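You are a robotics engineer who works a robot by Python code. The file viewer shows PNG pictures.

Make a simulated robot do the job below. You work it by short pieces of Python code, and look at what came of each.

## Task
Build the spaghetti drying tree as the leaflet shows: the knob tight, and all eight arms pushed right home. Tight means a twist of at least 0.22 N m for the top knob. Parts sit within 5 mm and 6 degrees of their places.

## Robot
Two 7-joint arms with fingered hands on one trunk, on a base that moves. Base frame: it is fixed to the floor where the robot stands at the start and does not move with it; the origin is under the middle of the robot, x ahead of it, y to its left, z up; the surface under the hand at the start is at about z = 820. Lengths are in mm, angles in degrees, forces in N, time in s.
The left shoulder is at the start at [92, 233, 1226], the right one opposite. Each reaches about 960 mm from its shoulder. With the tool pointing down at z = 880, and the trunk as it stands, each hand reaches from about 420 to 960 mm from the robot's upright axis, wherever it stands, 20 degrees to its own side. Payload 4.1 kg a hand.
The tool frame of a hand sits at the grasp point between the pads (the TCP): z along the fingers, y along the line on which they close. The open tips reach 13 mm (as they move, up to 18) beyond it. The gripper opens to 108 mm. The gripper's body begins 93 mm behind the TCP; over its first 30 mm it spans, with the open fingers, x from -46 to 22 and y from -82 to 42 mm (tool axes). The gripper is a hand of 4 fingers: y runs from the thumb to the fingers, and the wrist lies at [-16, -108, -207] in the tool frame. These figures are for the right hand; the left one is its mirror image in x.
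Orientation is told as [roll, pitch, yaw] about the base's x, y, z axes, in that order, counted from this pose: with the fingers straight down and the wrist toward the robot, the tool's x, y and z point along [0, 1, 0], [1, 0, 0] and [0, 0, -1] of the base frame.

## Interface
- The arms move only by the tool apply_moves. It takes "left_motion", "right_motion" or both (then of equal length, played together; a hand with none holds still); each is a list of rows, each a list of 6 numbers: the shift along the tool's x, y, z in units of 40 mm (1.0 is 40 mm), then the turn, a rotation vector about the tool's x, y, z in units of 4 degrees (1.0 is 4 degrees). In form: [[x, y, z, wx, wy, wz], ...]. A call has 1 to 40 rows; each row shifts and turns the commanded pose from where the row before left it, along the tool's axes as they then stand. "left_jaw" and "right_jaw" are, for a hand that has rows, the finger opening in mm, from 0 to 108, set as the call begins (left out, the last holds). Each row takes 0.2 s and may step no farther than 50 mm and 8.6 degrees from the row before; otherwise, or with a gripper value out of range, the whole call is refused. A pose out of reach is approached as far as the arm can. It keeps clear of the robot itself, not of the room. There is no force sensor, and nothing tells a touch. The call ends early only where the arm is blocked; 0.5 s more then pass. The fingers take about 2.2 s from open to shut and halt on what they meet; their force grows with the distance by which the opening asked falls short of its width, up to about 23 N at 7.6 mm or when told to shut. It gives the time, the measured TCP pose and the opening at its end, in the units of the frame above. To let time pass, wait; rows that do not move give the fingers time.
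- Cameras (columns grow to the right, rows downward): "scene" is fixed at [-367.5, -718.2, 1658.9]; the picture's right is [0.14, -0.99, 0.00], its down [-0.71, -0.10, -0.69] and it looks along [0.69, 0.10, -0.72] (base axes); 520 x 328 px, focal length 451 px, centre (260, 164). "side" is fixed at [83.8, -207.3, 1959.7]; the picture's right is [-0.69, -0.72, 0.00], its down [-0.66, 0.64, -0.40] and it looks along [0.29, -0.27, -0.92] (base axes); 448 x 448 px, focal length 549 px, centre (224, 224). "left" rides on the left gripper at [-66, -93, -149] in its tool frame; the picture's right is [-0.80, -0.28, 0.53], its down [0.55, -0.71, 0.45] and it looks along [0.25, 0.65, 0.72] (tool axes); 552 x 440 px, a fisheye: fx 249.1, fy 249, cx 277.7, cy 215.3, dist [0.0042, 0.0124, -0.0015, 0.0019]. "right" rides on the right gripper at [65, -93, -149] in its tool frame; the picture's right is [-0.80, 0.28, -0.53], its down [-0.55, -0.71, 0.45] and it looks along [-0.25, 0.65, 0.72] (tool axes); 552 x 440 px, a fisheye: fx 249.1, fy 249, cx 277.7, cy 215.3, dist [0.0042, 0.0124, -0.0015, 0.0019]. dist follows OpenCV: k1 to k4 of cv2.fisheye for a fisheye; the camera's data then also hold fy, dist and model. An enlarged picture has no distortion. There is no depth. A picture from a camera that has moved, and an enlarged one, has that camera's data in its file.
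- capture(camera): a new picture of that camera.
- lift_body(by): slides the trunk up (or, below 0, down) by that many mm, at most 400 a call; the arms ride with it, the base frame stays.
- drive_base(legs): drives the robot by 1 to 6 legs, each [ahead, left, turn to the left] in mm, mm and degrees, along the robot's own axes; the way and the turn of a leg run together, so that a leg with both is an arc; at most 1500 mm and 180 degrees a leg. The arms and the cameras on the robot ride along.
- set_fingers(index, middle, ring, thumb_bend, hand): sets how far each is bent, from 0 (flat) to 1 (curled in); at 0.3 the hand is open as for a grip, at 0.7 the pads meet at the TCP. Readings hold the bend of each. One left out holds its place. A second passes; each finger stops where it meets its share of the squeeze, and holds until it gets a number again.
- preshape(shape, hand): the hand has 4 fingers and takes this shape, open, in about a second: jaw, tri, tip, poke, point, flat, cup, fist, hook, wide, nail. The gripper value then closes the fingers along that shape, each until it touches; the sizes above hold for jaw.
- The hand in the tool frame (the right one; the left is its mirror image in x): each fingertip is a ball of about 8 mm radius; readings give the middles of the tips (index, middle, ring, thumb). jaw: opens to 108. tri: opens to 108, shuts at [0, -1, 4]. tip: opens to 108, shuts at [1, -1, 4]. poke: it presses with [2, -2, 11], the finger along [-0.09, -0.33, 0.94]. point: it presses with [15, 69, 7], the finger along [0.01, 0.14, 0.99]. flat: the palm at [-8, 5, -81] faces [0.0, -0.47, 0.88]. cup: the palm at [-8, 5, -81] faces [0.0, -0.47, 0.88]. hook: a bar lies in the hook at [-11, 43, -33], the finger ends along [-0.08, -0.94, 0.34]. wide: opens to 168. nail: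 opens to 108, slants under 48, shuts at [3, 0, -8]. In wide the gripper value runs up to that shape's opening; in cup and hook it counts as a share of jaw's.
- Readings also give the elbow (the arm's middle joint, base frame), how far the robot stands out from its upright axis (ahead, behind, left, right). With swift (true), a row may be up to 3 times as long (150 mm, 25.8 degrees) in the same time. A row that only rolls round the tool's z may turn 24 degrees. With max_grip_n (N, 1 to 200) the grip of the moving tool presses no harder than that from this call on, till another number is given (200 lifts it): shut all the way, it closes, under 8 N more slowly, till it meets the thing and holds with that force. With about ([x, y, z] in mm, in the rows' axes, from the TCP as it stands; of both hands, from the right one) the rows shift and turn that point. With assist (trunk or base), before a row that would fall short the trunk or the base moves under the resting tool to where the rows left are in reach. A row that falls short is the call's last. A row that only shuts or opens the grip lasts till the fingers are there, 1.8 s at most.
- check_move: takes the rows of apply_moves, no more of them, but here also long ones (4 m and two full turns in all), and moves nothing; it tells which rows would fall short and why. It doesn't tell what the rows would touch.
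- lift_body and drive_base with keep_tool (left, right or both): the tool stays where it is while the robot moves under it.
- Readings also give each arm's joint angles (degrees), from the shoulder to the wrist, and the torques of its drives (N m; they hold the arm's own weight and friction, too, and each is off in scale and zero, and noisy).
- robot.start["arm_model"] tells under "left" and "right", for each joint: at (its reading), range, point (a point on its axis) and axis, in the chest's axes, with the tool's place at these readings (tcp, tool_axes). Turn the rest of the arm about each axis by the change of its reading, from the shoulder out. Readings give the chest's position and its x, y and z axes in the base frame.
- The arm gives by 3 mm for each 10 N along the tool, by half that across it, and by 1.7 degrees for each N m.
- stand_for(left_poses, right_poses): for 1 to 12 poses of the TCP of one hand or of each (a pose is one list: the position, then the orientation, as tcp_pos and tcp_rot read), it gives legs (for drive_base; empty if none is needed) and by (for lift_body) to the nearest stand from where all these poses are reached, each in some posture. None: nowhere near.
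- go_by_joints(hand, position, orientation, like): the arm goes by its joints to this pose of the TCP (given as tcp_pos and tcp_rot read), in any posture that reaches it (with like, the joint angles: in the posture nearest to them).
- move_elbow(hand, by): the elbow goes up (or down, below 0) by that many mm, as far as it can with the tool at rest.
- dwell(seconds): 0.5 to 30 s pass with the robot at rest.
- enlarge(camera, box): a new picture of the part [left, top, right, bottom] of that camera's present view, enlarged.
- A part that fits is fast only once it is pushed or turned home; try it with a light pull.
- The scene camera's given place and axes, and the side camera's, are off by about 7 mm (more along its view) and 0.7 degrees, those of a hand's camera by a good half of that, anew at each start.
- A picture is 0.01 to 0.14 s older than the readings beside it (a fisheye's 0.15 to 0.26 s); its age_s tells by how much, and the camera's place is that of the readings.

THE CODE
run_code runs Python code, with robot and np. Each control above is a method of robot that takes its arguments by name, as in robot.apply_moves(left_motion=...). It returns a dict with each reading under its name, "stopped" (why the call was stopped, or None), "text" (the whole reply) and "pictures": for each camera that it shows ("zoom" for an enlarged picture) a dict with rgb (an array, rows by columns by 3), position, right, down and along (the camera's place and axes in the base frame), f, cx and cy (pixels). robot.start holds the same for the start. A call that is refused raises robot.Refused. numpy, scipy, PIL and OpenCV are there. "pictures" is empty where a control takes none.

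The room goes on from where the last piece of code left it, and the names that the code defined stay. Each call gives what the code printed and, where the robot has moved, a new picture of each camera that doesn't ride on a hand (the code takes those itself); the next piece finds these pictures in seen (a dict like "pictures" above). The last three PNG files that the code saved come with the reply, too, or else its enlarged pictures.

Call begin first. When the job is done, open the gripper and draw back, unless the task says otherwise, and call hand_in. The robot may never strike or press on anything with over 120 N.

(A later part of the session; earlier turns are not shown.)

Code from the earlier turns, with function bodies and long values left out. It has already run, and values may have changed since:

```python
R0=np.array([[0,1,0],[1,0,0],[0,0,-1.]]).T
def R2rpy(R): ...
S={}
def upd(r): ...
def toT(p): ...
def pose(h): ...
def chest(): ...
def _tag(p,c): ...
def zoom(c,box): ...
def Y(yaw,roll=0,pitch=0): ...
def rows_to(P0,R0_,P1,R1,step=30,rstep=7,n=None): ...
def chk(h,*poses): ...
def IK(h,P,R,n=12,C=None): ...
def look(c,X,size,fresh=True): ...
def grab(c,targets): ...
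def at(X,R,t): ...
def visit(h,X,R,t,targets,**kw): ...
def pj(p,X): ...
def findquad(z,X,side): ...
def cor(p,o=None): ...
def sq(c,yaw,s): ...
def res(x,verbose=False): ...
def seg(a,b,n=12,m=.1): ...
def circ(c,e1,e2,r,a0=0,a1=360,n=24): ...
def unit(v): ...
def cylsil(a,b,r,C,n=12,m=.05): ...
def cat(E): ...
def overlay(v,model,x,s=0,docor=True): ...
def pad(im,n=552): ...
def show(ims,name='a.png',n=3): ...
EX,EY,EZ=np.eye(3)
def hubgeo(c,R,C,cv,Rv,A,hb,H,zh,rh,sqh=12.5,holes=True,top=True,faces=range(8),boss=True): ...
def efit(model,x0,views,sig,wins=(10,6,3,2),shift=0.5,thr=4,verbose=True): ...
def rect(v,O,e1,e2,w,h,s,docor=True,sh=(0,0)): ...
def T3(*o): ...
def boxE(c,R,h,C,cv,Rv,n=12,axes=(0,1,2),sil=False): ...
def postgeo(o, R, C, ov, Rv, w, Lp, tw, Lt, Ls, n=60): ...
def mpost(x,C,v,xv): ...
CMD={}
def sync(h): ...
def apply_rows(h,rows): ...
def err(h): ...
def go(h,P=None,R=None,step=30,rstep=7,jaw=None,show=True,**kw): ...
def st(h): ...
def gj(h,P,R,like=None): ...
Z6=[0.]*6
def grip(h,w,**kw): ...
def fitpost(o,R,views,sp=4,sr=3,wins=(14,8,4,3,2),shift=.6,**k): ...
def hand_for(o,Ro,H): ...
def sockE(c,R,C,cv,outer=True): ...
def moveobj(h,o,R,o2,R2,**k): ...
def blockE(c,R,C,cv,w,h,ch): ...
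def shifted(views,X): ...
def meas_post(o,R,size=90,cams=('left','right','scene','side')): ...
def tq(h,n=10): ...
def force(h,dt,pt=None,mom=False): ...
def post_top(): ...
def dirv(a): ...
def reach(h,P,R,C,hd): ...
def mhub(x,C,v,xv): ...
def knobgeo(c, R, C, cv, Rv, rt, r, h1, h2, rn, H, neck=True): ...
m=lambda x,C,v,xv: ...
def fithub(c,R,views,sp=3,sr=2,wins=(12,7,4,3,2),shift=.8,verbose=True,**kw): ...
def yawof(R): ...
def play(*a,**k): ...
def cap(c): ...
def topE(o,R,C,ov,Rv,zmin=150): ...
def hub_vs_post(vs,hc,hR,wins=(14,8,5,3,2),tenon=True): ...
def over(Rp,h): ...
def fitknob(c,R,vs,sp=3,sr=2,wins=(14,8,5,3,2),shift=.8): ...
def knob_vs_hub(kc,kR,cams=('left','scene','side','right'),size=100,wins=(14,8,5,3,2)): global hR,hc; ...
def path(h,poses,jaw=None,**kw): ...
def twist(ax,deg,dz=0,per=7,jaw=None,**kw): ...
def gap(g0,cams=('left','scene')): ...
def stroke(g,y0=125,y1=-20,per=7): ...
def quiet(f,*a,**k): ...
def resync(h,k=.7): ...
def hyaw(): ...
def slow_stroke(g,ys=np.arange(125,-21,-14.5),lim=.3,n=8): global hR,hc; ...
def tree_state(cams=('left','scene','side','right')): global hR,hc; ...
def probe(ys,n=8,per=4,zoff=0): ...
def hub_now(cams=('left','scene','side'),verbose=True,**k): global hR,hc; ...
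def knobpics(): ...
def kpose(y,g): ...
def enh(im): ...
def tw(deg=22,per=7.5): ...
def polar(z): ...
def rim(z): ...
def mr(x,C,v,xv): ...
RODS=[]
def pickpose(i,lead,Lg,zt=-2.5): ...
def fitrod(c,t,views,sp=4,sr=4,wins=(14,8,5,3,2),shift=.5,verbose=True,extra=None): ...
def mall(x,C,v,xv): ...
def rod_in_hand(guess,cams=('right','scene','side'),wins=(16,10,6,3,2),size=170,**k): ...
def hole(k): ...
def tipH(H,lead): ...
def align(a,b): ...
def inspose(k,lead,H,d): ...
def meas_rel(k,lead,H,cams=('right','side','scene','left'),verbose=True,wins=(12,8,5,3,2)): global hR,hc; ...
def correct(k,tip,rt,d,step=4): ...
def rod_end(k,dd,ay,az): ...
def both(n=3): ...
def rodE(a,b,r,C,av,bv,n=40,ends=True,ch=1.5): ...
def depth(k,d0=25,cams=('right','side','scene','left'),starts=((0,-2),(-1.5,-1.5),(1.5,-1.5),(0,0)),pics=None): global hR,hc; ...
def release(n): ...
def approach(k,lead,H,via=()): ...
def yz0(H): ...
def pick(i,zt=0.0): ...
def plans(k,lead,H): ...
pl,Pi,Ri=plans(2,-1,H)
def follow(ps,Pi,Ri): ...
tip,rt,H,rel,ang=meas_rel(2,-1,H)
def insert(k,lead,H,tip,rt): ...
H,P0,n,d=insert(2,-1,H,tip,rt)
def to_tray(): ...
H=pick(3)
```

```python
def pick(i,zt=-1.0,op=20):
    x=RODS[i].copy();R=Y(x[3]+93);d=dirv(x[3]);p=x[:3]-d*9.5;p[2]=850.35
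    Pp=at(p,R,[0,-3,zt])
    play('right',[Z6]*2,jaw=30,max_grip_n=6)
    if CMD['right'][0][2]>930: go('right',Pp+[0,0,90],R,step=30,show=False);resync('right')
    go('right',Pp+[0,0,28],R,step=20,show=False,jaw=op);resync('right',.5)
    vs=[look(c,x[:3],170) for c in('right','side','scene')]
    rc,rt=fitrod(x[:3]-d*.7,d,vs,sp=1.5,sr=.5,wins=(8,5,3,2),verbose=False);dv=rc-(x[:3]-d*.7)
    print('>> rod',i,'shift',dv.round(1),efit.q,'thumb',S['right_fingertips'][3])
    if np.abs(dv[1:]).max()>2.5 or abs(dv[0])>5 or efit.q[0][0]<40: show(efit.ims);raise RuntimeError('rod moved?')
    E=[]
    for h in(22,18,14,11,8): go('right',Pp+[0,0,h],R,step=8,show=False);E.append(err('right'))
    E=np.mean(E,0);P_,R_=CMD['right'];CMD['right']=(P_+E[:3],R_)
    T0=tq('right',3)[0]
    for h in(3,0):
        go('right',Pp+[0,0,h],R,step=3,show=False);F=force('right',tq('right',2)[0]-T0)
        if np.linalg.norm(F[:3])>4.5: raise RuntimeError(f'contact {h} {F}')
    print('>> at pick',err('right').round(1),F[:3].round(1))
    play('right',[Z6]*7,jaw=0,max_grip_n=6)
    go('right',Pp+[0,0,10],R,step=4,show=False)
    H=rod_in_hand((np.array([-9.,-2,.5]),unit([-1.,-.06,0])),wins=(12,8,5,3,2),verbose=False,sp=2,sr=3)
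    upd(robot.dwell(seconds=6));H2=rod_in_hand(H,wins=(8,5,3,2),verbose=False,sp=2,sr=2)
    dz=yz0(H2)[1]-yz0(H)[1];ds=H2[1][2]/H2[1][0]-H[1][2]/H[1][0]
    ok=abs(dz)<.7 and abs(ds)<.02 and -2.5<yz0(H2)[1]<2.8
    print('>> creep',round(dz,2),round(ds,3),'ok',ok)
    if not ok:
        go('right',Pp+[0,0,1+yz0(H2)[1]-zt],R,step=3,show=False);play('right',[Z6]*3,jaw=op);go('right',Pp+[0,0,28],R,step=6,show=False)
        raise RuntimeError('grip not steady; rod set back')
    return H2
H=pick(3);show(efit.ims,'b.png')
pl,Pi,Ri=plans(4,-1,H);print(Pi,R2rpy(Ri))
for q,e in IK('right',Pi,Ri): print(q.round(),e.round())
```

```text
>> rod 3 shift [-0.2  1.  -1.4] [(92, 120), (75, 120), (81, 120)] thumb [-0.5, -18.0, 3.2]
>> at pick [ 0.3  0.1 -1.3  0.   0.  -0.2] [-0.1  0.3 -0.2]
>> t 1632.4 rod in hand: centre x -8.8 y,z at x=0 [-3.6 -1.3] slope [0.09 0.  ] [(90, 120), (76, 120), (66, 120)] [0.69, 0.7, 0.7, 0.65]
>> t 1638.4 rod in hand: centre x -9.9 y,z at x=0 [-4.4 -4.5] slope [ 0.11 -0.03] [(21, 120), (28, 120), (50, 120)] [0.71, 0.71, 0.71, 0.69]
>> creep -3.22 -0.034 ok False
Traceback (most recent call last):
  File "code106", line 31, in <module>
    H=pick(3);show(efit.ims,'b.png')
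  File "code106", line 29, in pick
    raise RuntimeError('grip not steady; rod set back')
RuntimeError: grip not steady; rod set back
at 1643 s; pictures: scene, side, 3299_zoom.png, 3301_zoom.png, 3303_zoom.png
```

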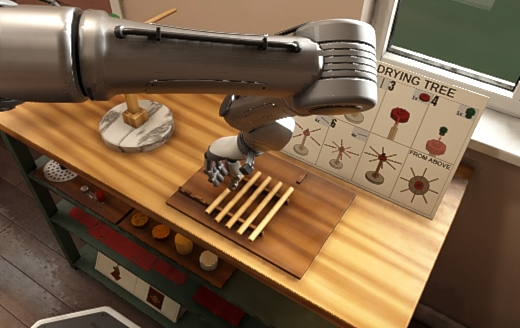

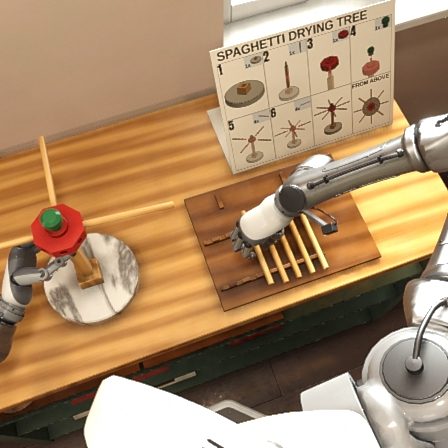

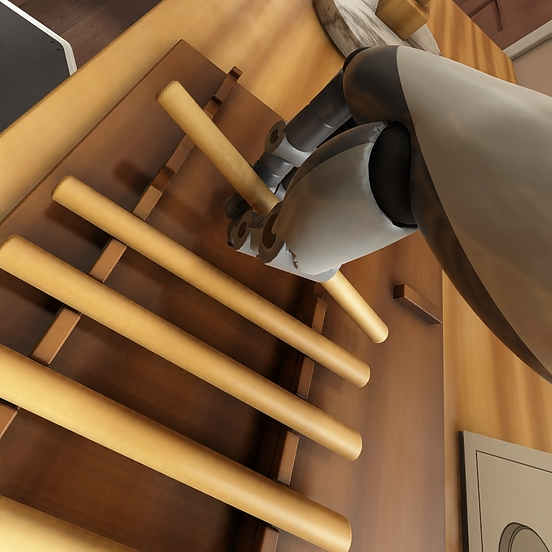

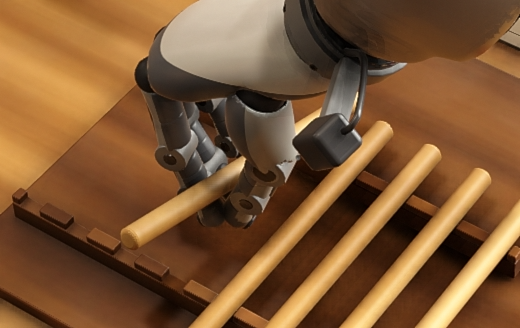

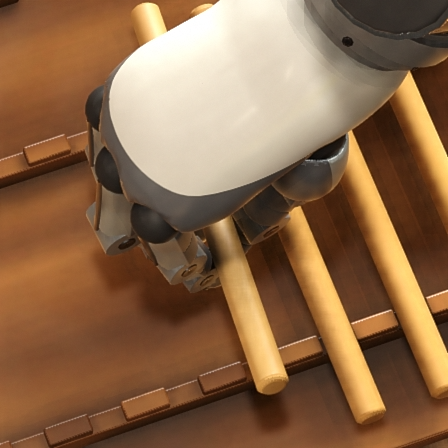

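```python
import inspect
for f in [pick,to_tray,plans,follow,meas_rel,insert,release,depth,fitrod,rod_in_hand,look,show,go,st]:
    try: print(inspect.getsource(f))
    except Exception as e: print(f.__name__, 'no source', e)
print(RODS)
st()
```

```text
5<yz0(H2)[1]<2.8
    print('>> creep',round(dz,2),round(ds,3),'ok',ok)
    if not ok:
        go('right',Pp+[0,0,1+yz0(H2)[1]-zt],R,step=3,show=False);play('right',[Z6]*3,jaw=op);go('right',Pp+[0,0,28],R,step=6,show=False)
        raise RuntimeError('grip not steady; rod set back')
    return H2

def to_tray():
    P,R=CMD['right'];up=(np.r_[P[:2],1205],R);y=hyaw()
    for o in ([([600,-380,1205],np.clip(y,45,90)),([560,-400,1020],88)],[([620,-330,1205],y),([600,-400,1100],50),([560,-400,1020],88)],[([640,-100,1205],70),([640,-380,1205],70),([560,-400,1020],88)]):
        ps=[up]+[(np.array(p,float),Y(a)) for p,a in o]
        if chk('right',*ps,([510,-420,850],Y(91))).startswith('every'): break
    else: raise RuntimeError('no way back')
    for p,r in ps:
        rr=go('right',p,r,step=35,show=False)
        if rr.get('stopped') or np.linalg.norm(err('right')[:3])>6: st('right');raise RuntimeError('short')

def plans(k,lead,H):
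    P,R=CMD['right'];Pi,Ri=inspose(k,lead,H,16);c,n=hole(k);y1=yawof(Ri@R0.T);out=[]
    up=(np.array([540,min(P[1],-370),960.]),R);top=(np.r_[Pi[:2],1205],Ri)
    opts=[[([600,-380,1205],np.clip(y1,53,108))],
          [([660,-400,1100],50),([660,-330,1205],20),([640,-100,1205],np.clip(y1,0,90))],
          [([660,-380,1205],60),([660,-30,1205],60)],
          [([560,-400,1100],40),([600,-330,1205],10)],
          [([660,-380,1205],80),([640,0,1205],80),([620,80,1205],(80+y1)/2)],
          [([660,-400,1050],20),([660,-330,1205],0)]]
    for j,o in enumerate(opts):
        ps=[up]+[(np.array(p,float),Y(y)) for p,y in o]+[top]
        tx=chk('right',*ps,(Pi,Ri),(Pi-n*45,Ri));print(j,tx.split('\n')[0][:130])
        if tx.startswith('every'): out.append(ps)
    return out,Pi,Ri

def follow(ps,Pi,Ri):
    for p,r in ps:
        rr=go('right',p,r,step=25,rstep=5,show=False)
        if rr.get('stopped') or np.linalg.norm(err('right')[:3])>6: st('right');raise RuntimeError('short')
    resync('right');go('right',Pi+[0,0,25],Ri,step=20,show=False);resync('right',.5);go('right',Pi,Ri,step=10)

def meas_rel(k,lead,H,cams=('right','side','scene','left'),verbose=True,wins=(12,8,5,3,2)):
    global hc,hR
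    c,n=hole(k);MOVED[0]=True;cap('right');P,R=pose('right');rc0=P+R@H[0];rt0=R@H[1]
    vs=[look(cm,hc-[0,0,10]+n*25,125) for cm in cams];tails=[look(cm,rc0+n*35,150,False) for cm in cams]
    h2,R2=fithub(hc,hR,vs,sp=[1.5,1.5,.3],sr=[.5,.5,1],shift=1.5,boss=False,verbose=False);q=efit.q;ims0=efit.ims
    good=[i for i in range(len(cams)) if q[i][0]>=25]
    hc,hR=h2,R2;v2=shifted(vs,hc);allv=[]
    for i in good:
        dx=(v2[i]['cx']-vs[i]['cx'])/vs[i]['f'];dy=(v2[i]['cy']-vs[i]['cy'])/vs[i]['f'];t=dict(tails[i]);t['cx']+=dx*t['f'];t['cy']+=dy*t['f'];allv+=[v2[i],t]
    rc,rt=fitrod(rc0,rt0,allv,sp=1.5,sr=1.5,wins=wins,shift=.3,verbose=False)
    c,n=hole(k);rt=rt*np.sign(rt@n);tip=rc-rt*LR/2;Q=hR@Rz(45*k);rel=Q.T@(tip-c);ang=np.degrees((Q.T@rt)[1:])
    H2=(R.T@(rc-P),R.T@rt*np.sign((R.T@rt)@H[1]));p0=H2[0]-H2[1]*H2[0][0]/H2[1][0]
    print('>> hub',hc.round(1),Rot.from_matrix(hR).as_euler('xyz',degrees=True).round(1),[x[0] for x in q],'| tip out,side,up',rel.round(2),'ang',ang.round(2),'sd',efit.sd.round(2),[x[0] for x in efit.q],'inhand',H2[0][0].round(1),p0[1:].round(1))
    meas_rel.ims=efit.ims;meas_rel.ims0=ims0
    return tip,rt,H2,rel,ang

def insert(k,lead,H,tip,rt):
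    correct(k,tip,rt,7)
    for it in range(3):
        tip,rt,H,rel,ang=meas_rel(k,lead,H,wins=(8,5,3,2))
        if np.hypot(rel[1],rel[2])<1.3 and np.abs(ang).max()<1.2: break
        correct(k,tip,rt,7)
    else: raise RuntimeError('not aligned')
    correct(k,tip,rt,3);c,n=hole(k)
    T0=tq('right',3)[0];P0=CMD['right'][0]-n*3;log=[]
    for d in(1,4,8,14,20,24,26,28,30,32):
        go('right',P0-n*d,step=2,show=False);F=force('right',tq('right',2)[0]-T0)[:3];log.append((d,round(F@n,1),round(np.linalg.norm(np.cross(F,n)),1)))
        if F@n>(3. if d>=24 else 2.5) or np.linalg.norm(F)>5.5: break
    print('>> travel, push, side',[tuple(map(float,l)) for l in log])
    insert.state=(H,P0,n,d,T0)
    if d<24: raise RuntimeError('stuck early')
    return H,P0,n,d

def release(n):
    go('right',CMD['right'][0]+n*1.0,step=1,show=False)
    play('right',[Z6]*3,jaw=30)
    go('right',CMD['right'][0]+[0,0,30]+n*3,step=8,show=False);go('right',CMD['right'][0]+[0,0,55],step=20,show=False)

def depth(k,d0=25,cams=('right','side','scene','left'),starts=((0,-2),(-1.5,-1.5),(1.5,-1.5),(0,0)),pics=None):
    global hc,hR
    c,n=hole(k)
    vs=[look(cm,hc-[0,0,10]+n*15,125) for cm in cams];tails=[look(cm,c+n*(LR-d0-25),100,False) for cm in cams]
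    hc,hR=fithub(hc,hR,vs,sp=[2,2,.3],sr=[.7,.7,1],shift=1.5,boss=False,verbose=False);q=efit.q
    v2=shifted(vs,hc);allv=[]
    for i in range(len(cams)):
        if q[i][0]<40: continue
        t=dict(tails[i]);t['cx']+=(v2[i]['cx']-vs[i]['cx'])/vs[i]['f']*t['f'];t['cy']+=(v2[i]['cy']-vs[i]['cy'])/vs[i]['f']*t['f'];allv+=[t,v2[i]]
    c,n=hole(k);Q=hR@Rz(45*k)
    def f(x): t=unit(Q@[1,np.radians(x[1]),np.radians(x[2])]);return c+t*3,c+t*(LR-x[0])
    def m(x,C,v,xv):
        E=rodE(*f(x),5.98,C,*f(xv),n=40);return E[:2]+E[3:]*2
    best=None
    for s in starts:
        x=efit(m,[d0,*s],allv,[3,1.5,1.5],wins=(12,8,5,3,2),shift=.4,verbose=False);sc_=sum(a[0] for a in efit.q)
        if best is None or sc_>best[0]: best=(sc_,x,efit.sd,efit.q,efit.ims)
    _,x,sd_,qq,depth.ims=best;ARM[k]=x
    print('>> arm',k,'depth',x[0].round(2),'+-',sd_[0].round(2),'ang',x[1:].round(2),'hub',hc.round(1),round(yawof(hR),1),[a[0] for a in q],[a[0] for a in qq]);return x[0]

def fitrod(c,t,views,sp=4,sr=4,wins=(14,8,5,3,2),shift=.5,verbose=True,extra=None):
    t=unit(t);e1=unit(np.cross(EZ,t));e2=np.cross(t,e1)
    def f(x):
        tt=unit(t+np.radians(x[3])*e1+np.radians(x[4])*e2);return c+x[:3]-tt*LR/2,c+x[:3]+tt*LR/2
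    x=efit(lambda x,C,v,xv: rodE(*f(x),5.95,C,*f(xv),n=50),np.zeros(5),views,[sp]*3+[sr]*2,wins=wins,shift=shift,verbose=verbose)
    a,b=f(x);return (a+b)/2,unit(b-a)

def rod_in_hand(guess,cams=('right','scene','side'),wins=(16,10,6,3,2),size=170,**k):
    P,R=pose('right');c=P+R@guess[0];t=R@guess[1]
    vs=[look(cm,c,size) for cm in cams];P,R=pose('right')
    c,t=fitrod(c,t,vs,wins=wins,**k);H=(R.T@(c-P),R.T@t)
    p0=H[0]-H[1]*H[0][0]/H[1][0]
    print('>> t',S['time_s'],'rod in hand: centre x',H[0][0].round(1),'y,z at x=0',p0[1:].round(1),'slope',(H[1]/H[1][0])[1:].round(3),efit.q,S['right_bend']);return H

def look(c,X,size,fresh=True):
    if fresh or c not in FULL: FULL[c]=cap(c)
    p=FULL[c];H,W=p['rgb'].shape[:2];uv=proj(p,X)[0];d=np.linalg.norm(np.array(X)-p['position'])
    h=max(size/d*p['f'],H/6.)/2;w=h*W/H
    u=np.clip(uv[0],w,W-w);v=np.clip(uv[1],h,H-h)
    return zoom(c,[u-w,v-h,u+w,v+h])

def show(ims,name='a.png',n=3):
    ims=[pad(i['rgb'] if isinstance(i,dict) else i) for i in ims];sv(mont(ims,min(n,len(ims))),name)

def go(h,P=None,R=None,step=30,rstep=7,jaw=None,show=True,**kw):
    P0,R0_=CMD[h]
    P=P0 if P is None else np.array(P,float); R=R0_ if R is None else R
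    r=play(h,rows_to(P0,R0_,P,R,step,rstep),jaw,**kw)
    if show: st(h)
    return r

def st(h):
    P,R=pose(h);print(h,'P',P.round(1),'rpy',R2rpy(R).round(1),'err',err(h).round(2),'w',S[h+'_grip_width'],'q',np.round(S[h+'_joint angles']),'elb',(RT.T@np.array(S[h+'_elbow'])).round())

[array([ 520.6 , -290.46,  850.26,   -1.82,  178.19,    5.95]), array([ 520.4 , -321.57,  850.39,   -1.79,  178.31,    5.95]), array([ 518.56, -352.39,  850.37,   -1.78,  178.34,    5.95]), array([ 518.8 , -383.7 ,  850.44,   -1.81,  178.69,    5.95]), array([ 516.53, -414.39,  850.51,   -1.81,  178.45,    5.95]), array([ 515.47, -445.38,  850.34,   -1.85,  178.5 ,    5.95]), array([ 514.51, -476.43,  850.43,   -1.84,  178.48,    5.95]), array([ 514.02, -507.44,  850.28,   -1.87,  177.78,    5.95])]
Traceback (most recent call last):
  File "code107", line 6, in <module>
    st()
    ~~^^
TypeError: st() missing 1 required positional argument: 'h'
at 1643 s; pictures: none, as the robot has not moved
```

```python
st('right')
def rodpose(i):
    r=RODS[i];return r[:3].copy(),np.array([np.cos(np.radians(r[3])),np.sin(np.radians(r[3])),0])
c,t=rodpose(3)
vs=[look(cm,c,230) for cm in ('right','scene','side')]
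c3,t3=fitrod(c,t,vs,sp=3,sr=3);print(c3,t3,yawof(np.c_[t3,np.cross(EZ,t3),EZ]))
show(efit.ims+vs)
```

```text
right P [ 509.8 -379.9  877.4] rpy [ 0.   0.  91.2] err [ 0.56  0.47  0.05 -0.   -0.    0.01] w 18.3 q [  62.   63. -106.  107.  113.  -19.  -65.] elb [ 383. -646. 1356.]
fit [ 5.   -0.35 -1.26 -0.37  0.14] sd [0.34 0.29 0.48 0.07 0.15] inl [(95, 120), (81, 120), (71, 120)] sh [[0.4, 0.3], [-0.5, 0.2], [0.3, -0.2]]
[ 523.8  -384.05  849.17] [ 1.   -0.04  0.  ] -2.179861689131991
at 1644 s; pictures: scene, side, a.png
```

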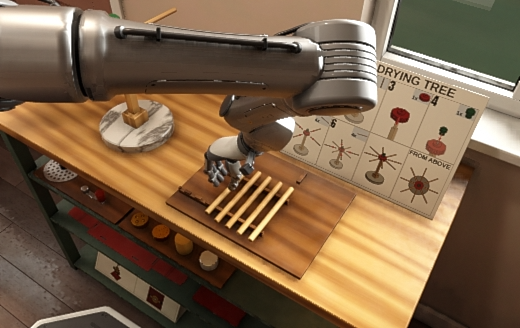

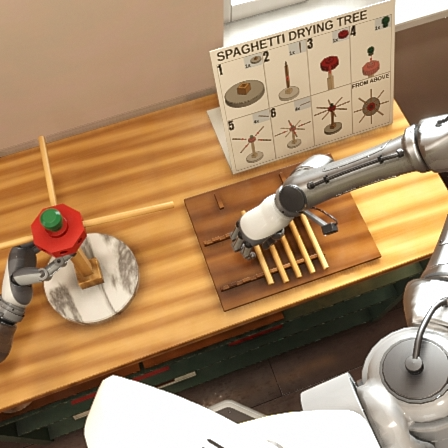

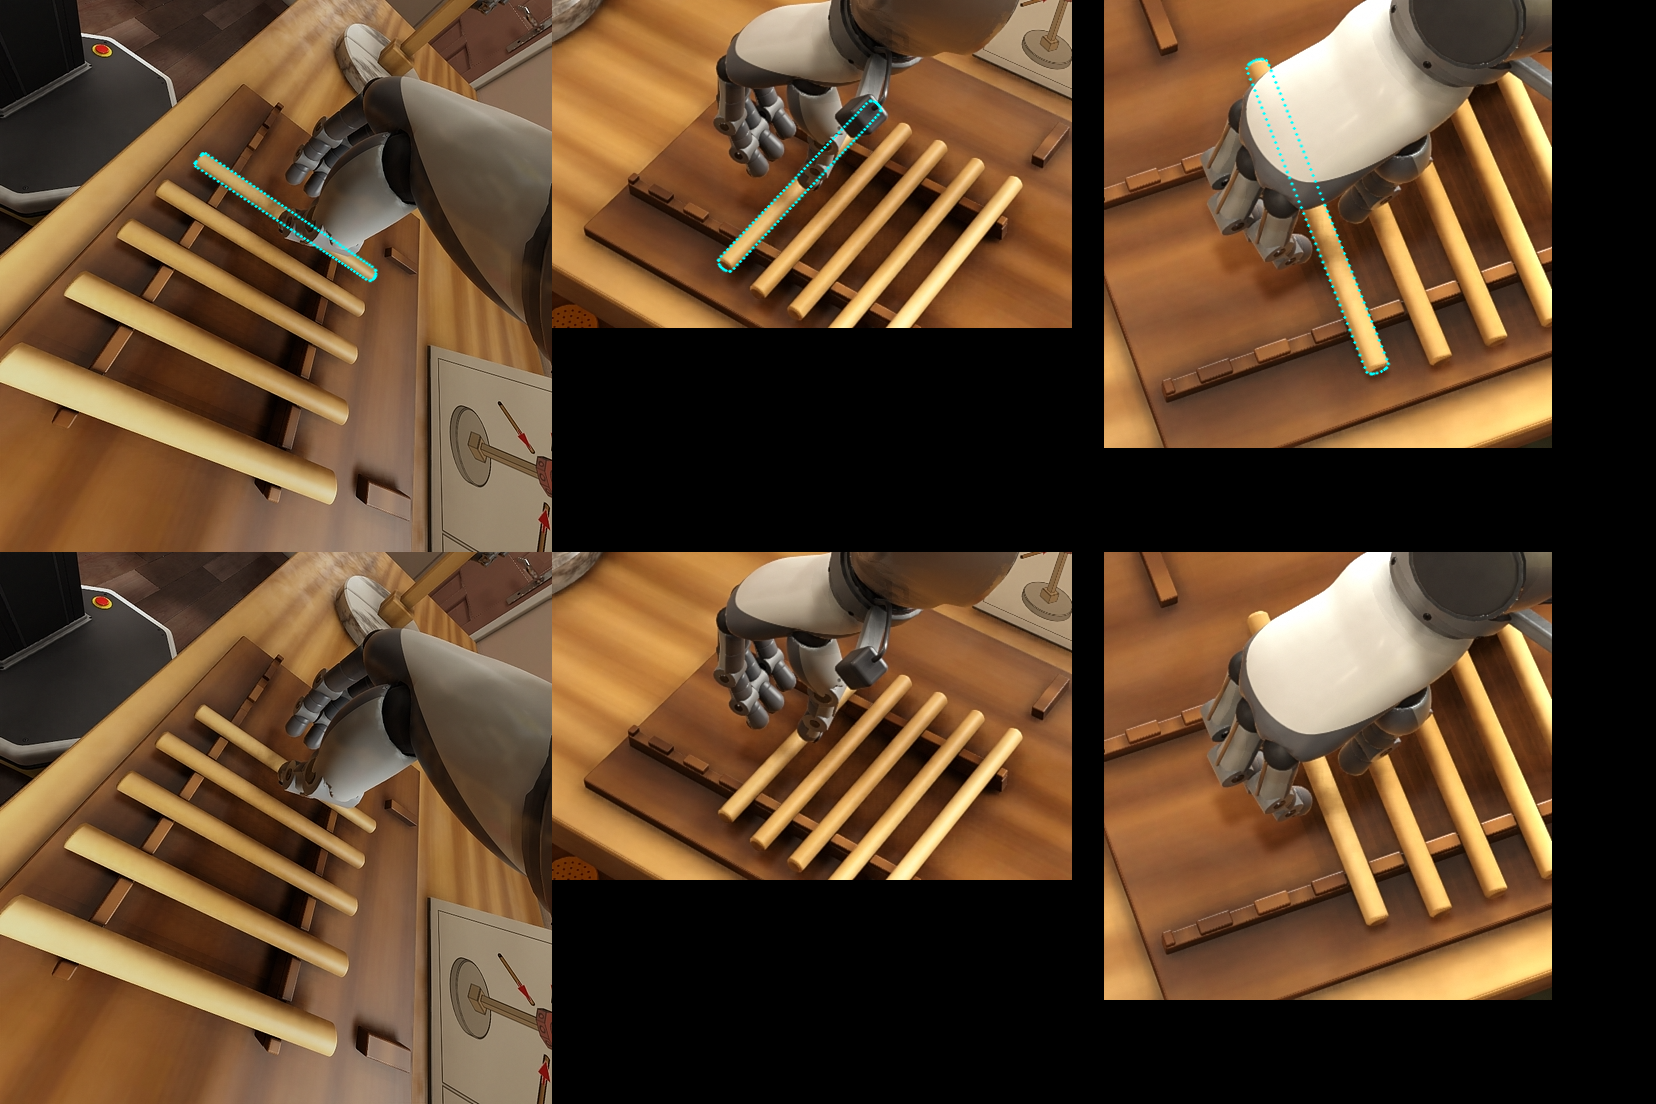

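```python
RODS[3][0]=524.4;RODS[3][1]=-383.9
H=pick(3,zt=0.6,op=20)
show(efit.ims)
```

```text
>> rod 3 shift [-0.1  0.  -1.6] [(90, 120), (72, 120), (75, 120)] thumb [-0.7, -17.9, 3.4]
>> at pick [-0.3 -0.6  0.8 -0.  -0.   0. ] [0.1 0.3 0.5]
>> t 1659.4 rod in hand: centre x -7.3 y,z at x=0 [-2.1  0.7] slope [ 0.11 -0.01] [(89, 120), (68, 120), (62, 120)] [0.68, 0.69, 0.7, 0.66]
>> t 1665.4 rod in hand: centre x -7.3 y,z at x=0 [-1.7  0.8] slope [ 0.13 -0.01] [(88, 120), (69, 120), (64, 120)] [0.67, 0.69, 0.7, 0.66]
>> creep 0.04 -0.002 ok True
at 1665 s; pictures: scene, side, a.png
```

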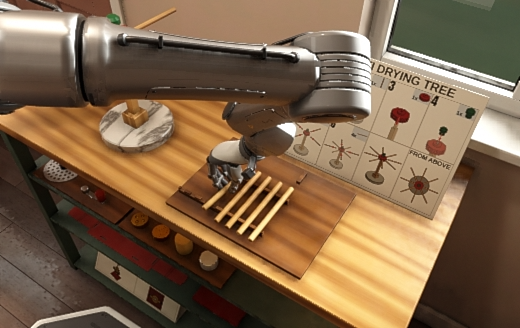

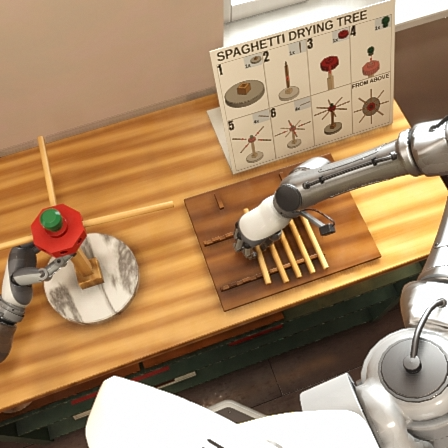

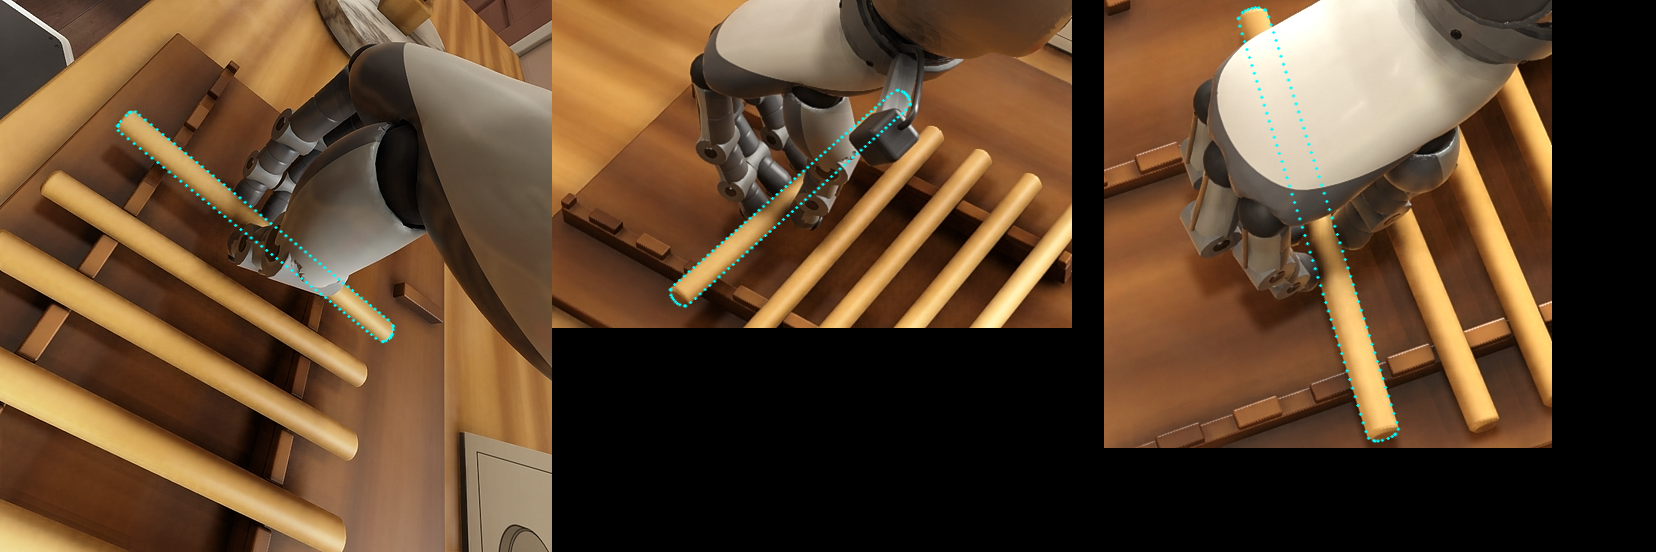

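```python
upd(robot.dwell(seconds=6));H=rod_in_hand(H,wins=(8,5,3,2),verbose=False,sp=2,sr=2)
k,lead=4,-1
pl,Pi,Ri=plans(k,lead,H);print(Pi,R2rpy(Ri));
for p in pl: print([(a.round(),round(yawof(b@R0.T))) for a,b in p])
st('left')
```

```text
>> t 1671.4 rod in hand: centre x -7.5 y,z at x=0 [-2.2  1.1] slope [0.13 0.01] [(92, 120), (72, 120), (65, 120)] [0.67, 0.7, 0.7, 0.67]
0 every row is in reach
1 every row is in reach
2 every row is in reach
3 every row is in reach
4 every row is in reach
5 every row is in reach
[ 434.26  -14.11 1105.2 ] [-0.09  0.05 93.41]
[(array([ 540., -381.,  960.]), 91), (array([ 600., -380., 1205.]), 93), (array([ 434.,  -14., 1205.]), 93)]
[(array([ 540., -381.,  960.]), 91), (array([ 660., -400., 1100.]), 50), (array([ 660., -330., 1205.]), 20), (array([ 640., -100., 1205.]), 90), (array([ 434.,  -14., 1205.]), 93)]
[(array([ 540., -381.,  960.]), 91), (array([ 660., -380., 1205.]), 60), (array([ 660.,  -30., 1205.]), 60), (array([ 434.,  -14., 1205.]), 93)]
[(array([ 540., -381.,  960.]), 91), (array([ 560., -400., 1100.]), 40), (array([ 600., -330., 1205.]), 10), (array([ 434.,  -14., 1205.]), 93)]
[(array([ 540., -381.,  960.]), 91), (array([ 660., -380., 1205.]), 80), (array([ 640.,    0., 1205.]), 80), (array([ 620.,   80., 1205.]), 87), (array([ 434.,  -14., 1205.]), 93)]
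[(array([ 540., -381.,  960.]), 91), (array([ 660., -400., 1050.]), 20), (array([ 660., -330., 1205.]), 0), (array([ 434.,  -14., 1205.]), 93)]
left P [ 594.5  -26.5 1035.4] rpy [-104.9    0.1   -2. ] err [-0.45 -1.49  0.4   0.1   0.1  -0.  ] w 14.9 q [  4.  24. -14.  93. 132. -41.  -4.] elb [ 171.  265. 1054.]
at 1671 s; pictures: scene, side, 3358_zoom.png, 3360_zoom.png, 3362_zoom.png
```

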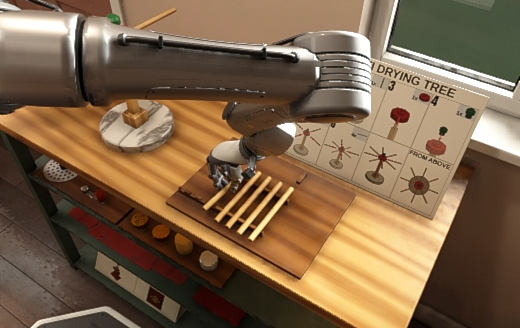

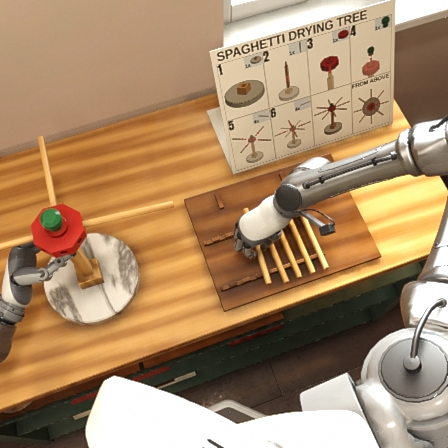

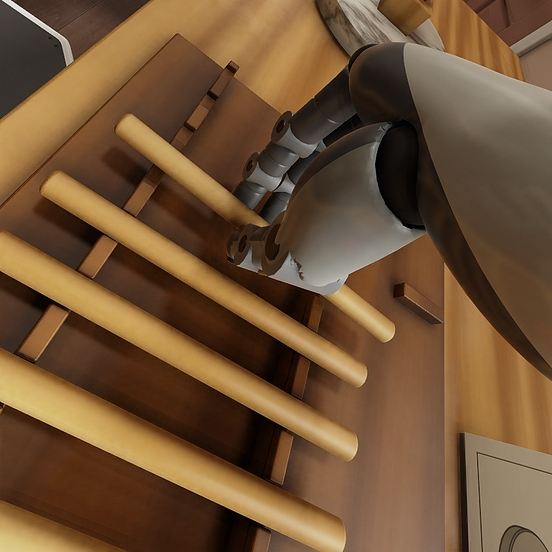

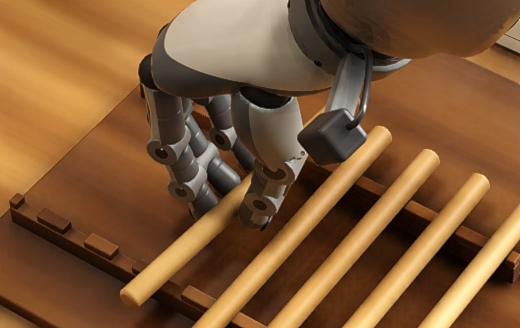

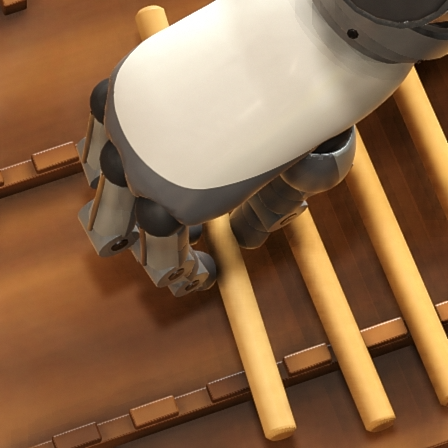

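```python
follow(pl[0],Pi,Ri)
tip,rt,H,rel,ang=meas_rel(k,lead,H); show(meas_rel.ims,n=4 if False else 3)
```

```text
right P [ 434.   -13.7 1105.6] rpy [-0.1  0.1 93.5] err [-0.3   0.44  0.4  -0.05 -0.01  0.09] w 5.1 q [  89.   33. -102.  129.   48.  -34.   40.] elb [ 510. -436. 1434.]
>> hub [ 588.4  -28.6 1118.4] [-0.3 -0.5 -4. ] [146, 73, 134, 84] | tip out,side,up [15.27 -2.78 -1.99] ang [0.84 1.09] sd [0.15 0.15 0.14 0.07 0.07] [36, 89, 3, 58, 48, 102, 40, 61] inhand -7.5 [-2.8  1.8]
at 1683 s; pictures: scene, side, a.png
```

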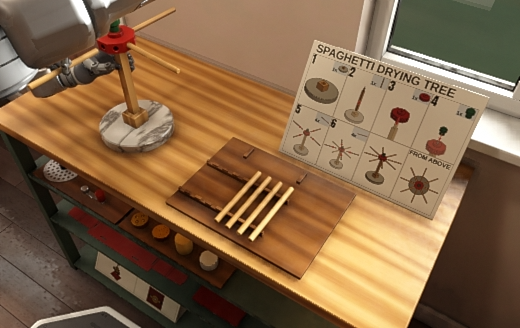

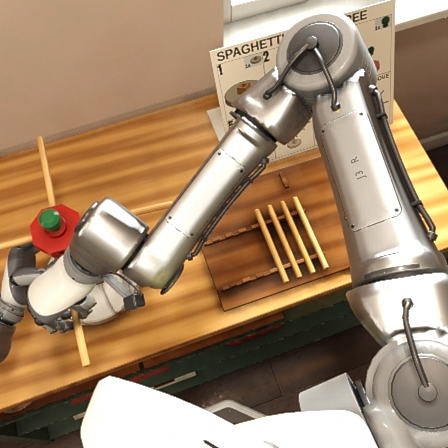

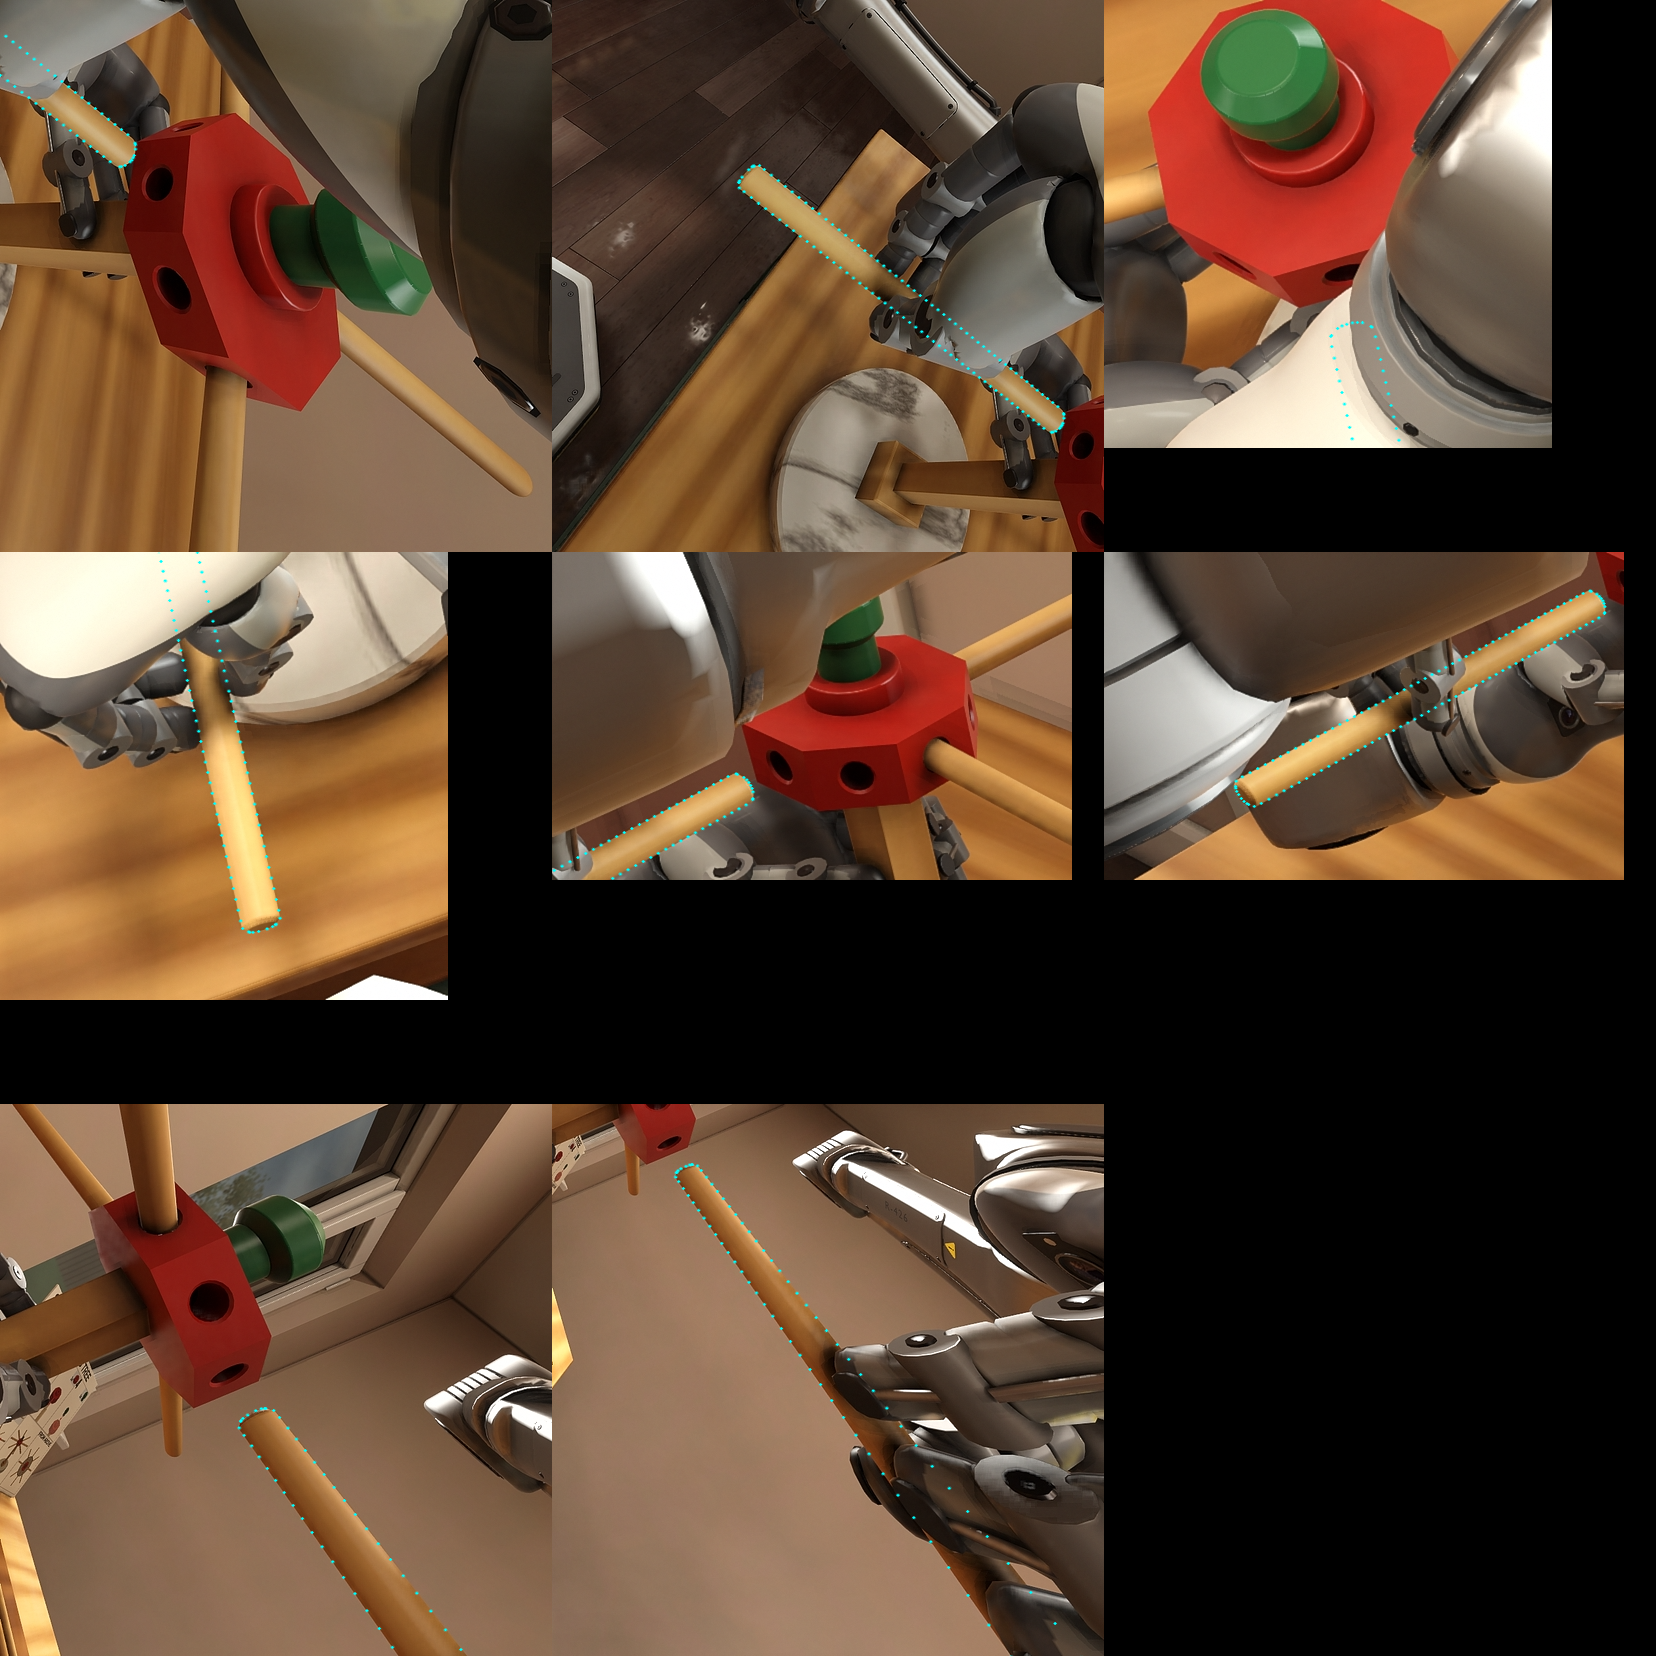

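```python
H,P0,n,d=insert(k,lead,H,tip,rt); release(n); depth(k); show(depth.ims[:6])
```

```text
>> hub [ 588.5  -27.8 1118.4] [-0.3 -0.4 -4.2] [142, 64, 128, 87] | tip out,side,up [ 6.57  1.41 -1.79] ang [-0.69  1.29] sd [0.15 0.15 0.13 0.07 0.06] [36, 88, 4, 57, 48, 104, 43, 63] inhand -7.9 [-0.8  1.3]
>> hub [ 588.   -29.6 1118.8] [-0.4 -0.5 -4.4] [140, 71, 133, 83] | tip out,side,up [ 7.09 -0.65 -0.99] ang [0.24 0.55] sd [0.16 0.16 0.15 0.09 0.07] [33, 64, 5, 52, 51, 99, 41, 63] inhand -6.8 [-3.6  1.6]
>> travel, push, side [(1.0, 0.2, 0.1), (4.0, 0.1, 0.3), (8.0, 0.3, 0.8), (14.0, 0.4, 0.7), (20.0, 0.5, 1.1), (24.0, 0.8, 0.6), (26.0, 1.7, 1.7), (28.0, 3.8, 1.7)]
>> arm 4 depth 24.68 +- 0.27 ang [ 1.24 -1.74] hub [ 588.8  -27.2 1118.7] -4.3 [114, 23, 148, 83] [75, 34, 95, 40, 57, 33]
at 1710 s; pictures: scene, side, a.png
```

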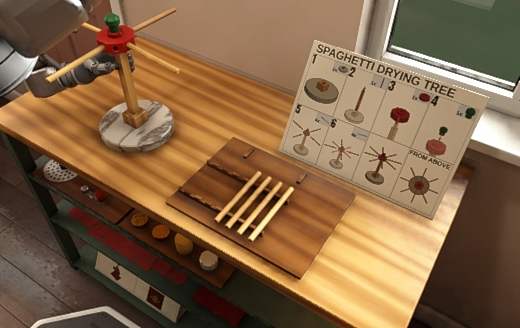

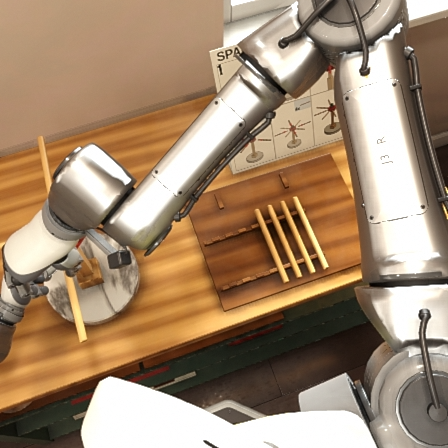

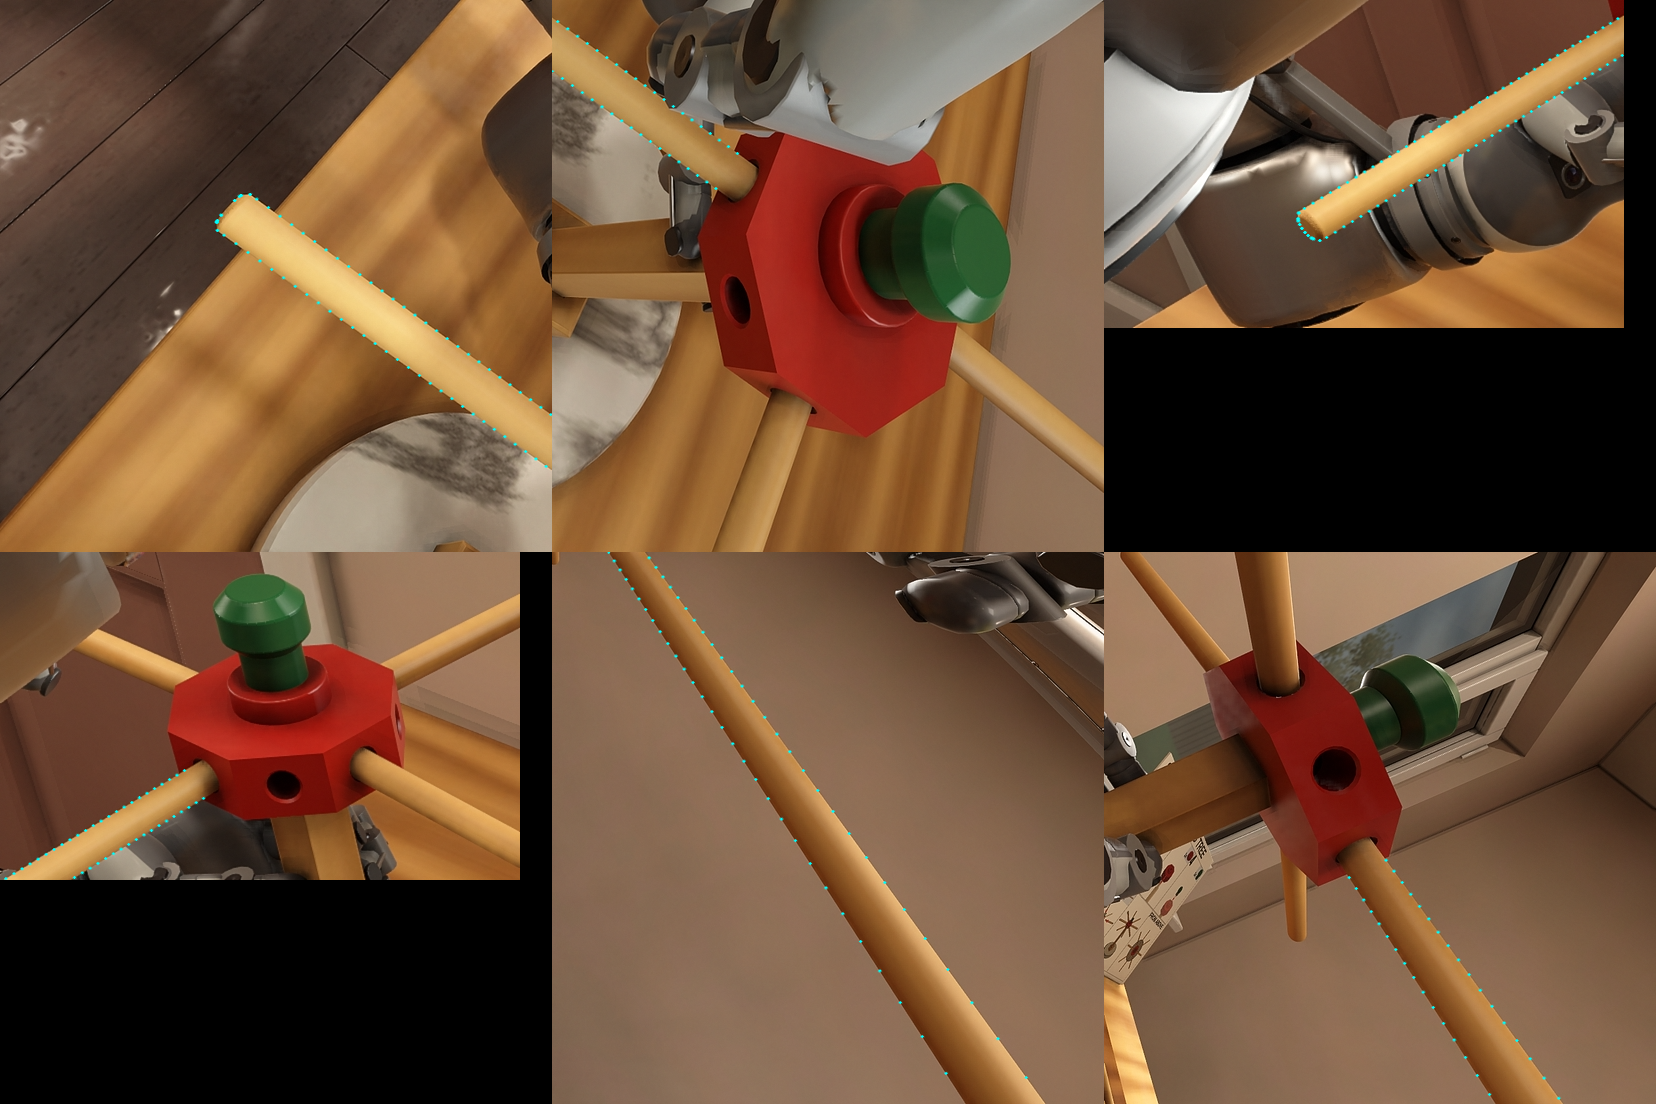

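```python
to_tray(); H=pick(4,zt=0.6,op=20)
show(efit.ims)
k,lead=7,1
pl,Pi,Ri=plans(k,lead,H);print(Pi,R2rpy(Ri));
for p in pl: print([(a.round(),round(yawof(b@R0.T))) for a,b in p])
```

```text
>> rod 4 shift [ 0.8 -0.7 -1. ] [(91, 120), (74, 120), (65, 120)] thumb [-0.3, -18.8, 2.6]
>> at pick [ 0.6 -0.6 -0.7 -0.2 -0.2  0.1] [0.5 0.8 0.3]
>> t 1733.2 rod in hand: centre x -9.1 y,z at x=0 [-3.3  1.7] slope [ 0.09 -0.01] [(82, 120), (83, 120), (70, 120)] [0.69, 0.7, 0.7, 0.65]
>> t 1739.2 rod in hand: centre x -9.1 y,z at x=0 [-3.2  1.8] slope [ 0.09 -0.  ] [(82, 120), (82, 120), (68, 120)] [0.69, 0.7, 0.7, 0.66]
>> creep 0.14 0.011 ok True
0 every row is in reach
1 every row is in reach
2 every row is in reach
3 every row is in reach
4 every row is in reach
5 every row is in reach
[ 681.65 -130.25 1108.69] [-0.48  0.06 45.59]
[(array([ 540., -411.,  960.]), 91), (array([ 600., -380., 1205.]), 53), (array([ 682., -130., 1205.]), 46)]
[(array([ 540., -411.,  960.]), 91), (array([ 660., -400., 1100.]), 50), (array([ 660., -330., 1205.]), 20), (array([ 640., -100., 1205.]), 46), (array([ 682., -130., 1205.]), 46)]
[(array([ 540., -411.,  960.]), 91), (array([ 660., -380., 1205.]), 60), (array([ 660.,  -30., 1205.]), 60), (array([ 682., -130., 1205.]), 46)]
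[(array([ 540., -411.,  960.]), 91), (array([ 560., -400., 1100.]), 40), (array([ 600., -330., 1205.]), 10), (array([ 682., -130., 1205.]), 46)]
[(array([ 540., -411.,  960.]), 91), (array([ 660., -380., 1205.]), 80), (array([ 640.,    0., 1205.]), 80), (array([ 620.,   80., 1205.]), 63), (array([ 682., -130., 1205.]), 46)]
[(array([ 540., -411.,  960.]), 91), (array([ 660., -400., 1050.]), 20), (array([ 660., -330., 1205.]), 0), (array([ 682., -130., 1205.]), 46)]
at 1739 s; pictures: scene, side, a.png
```

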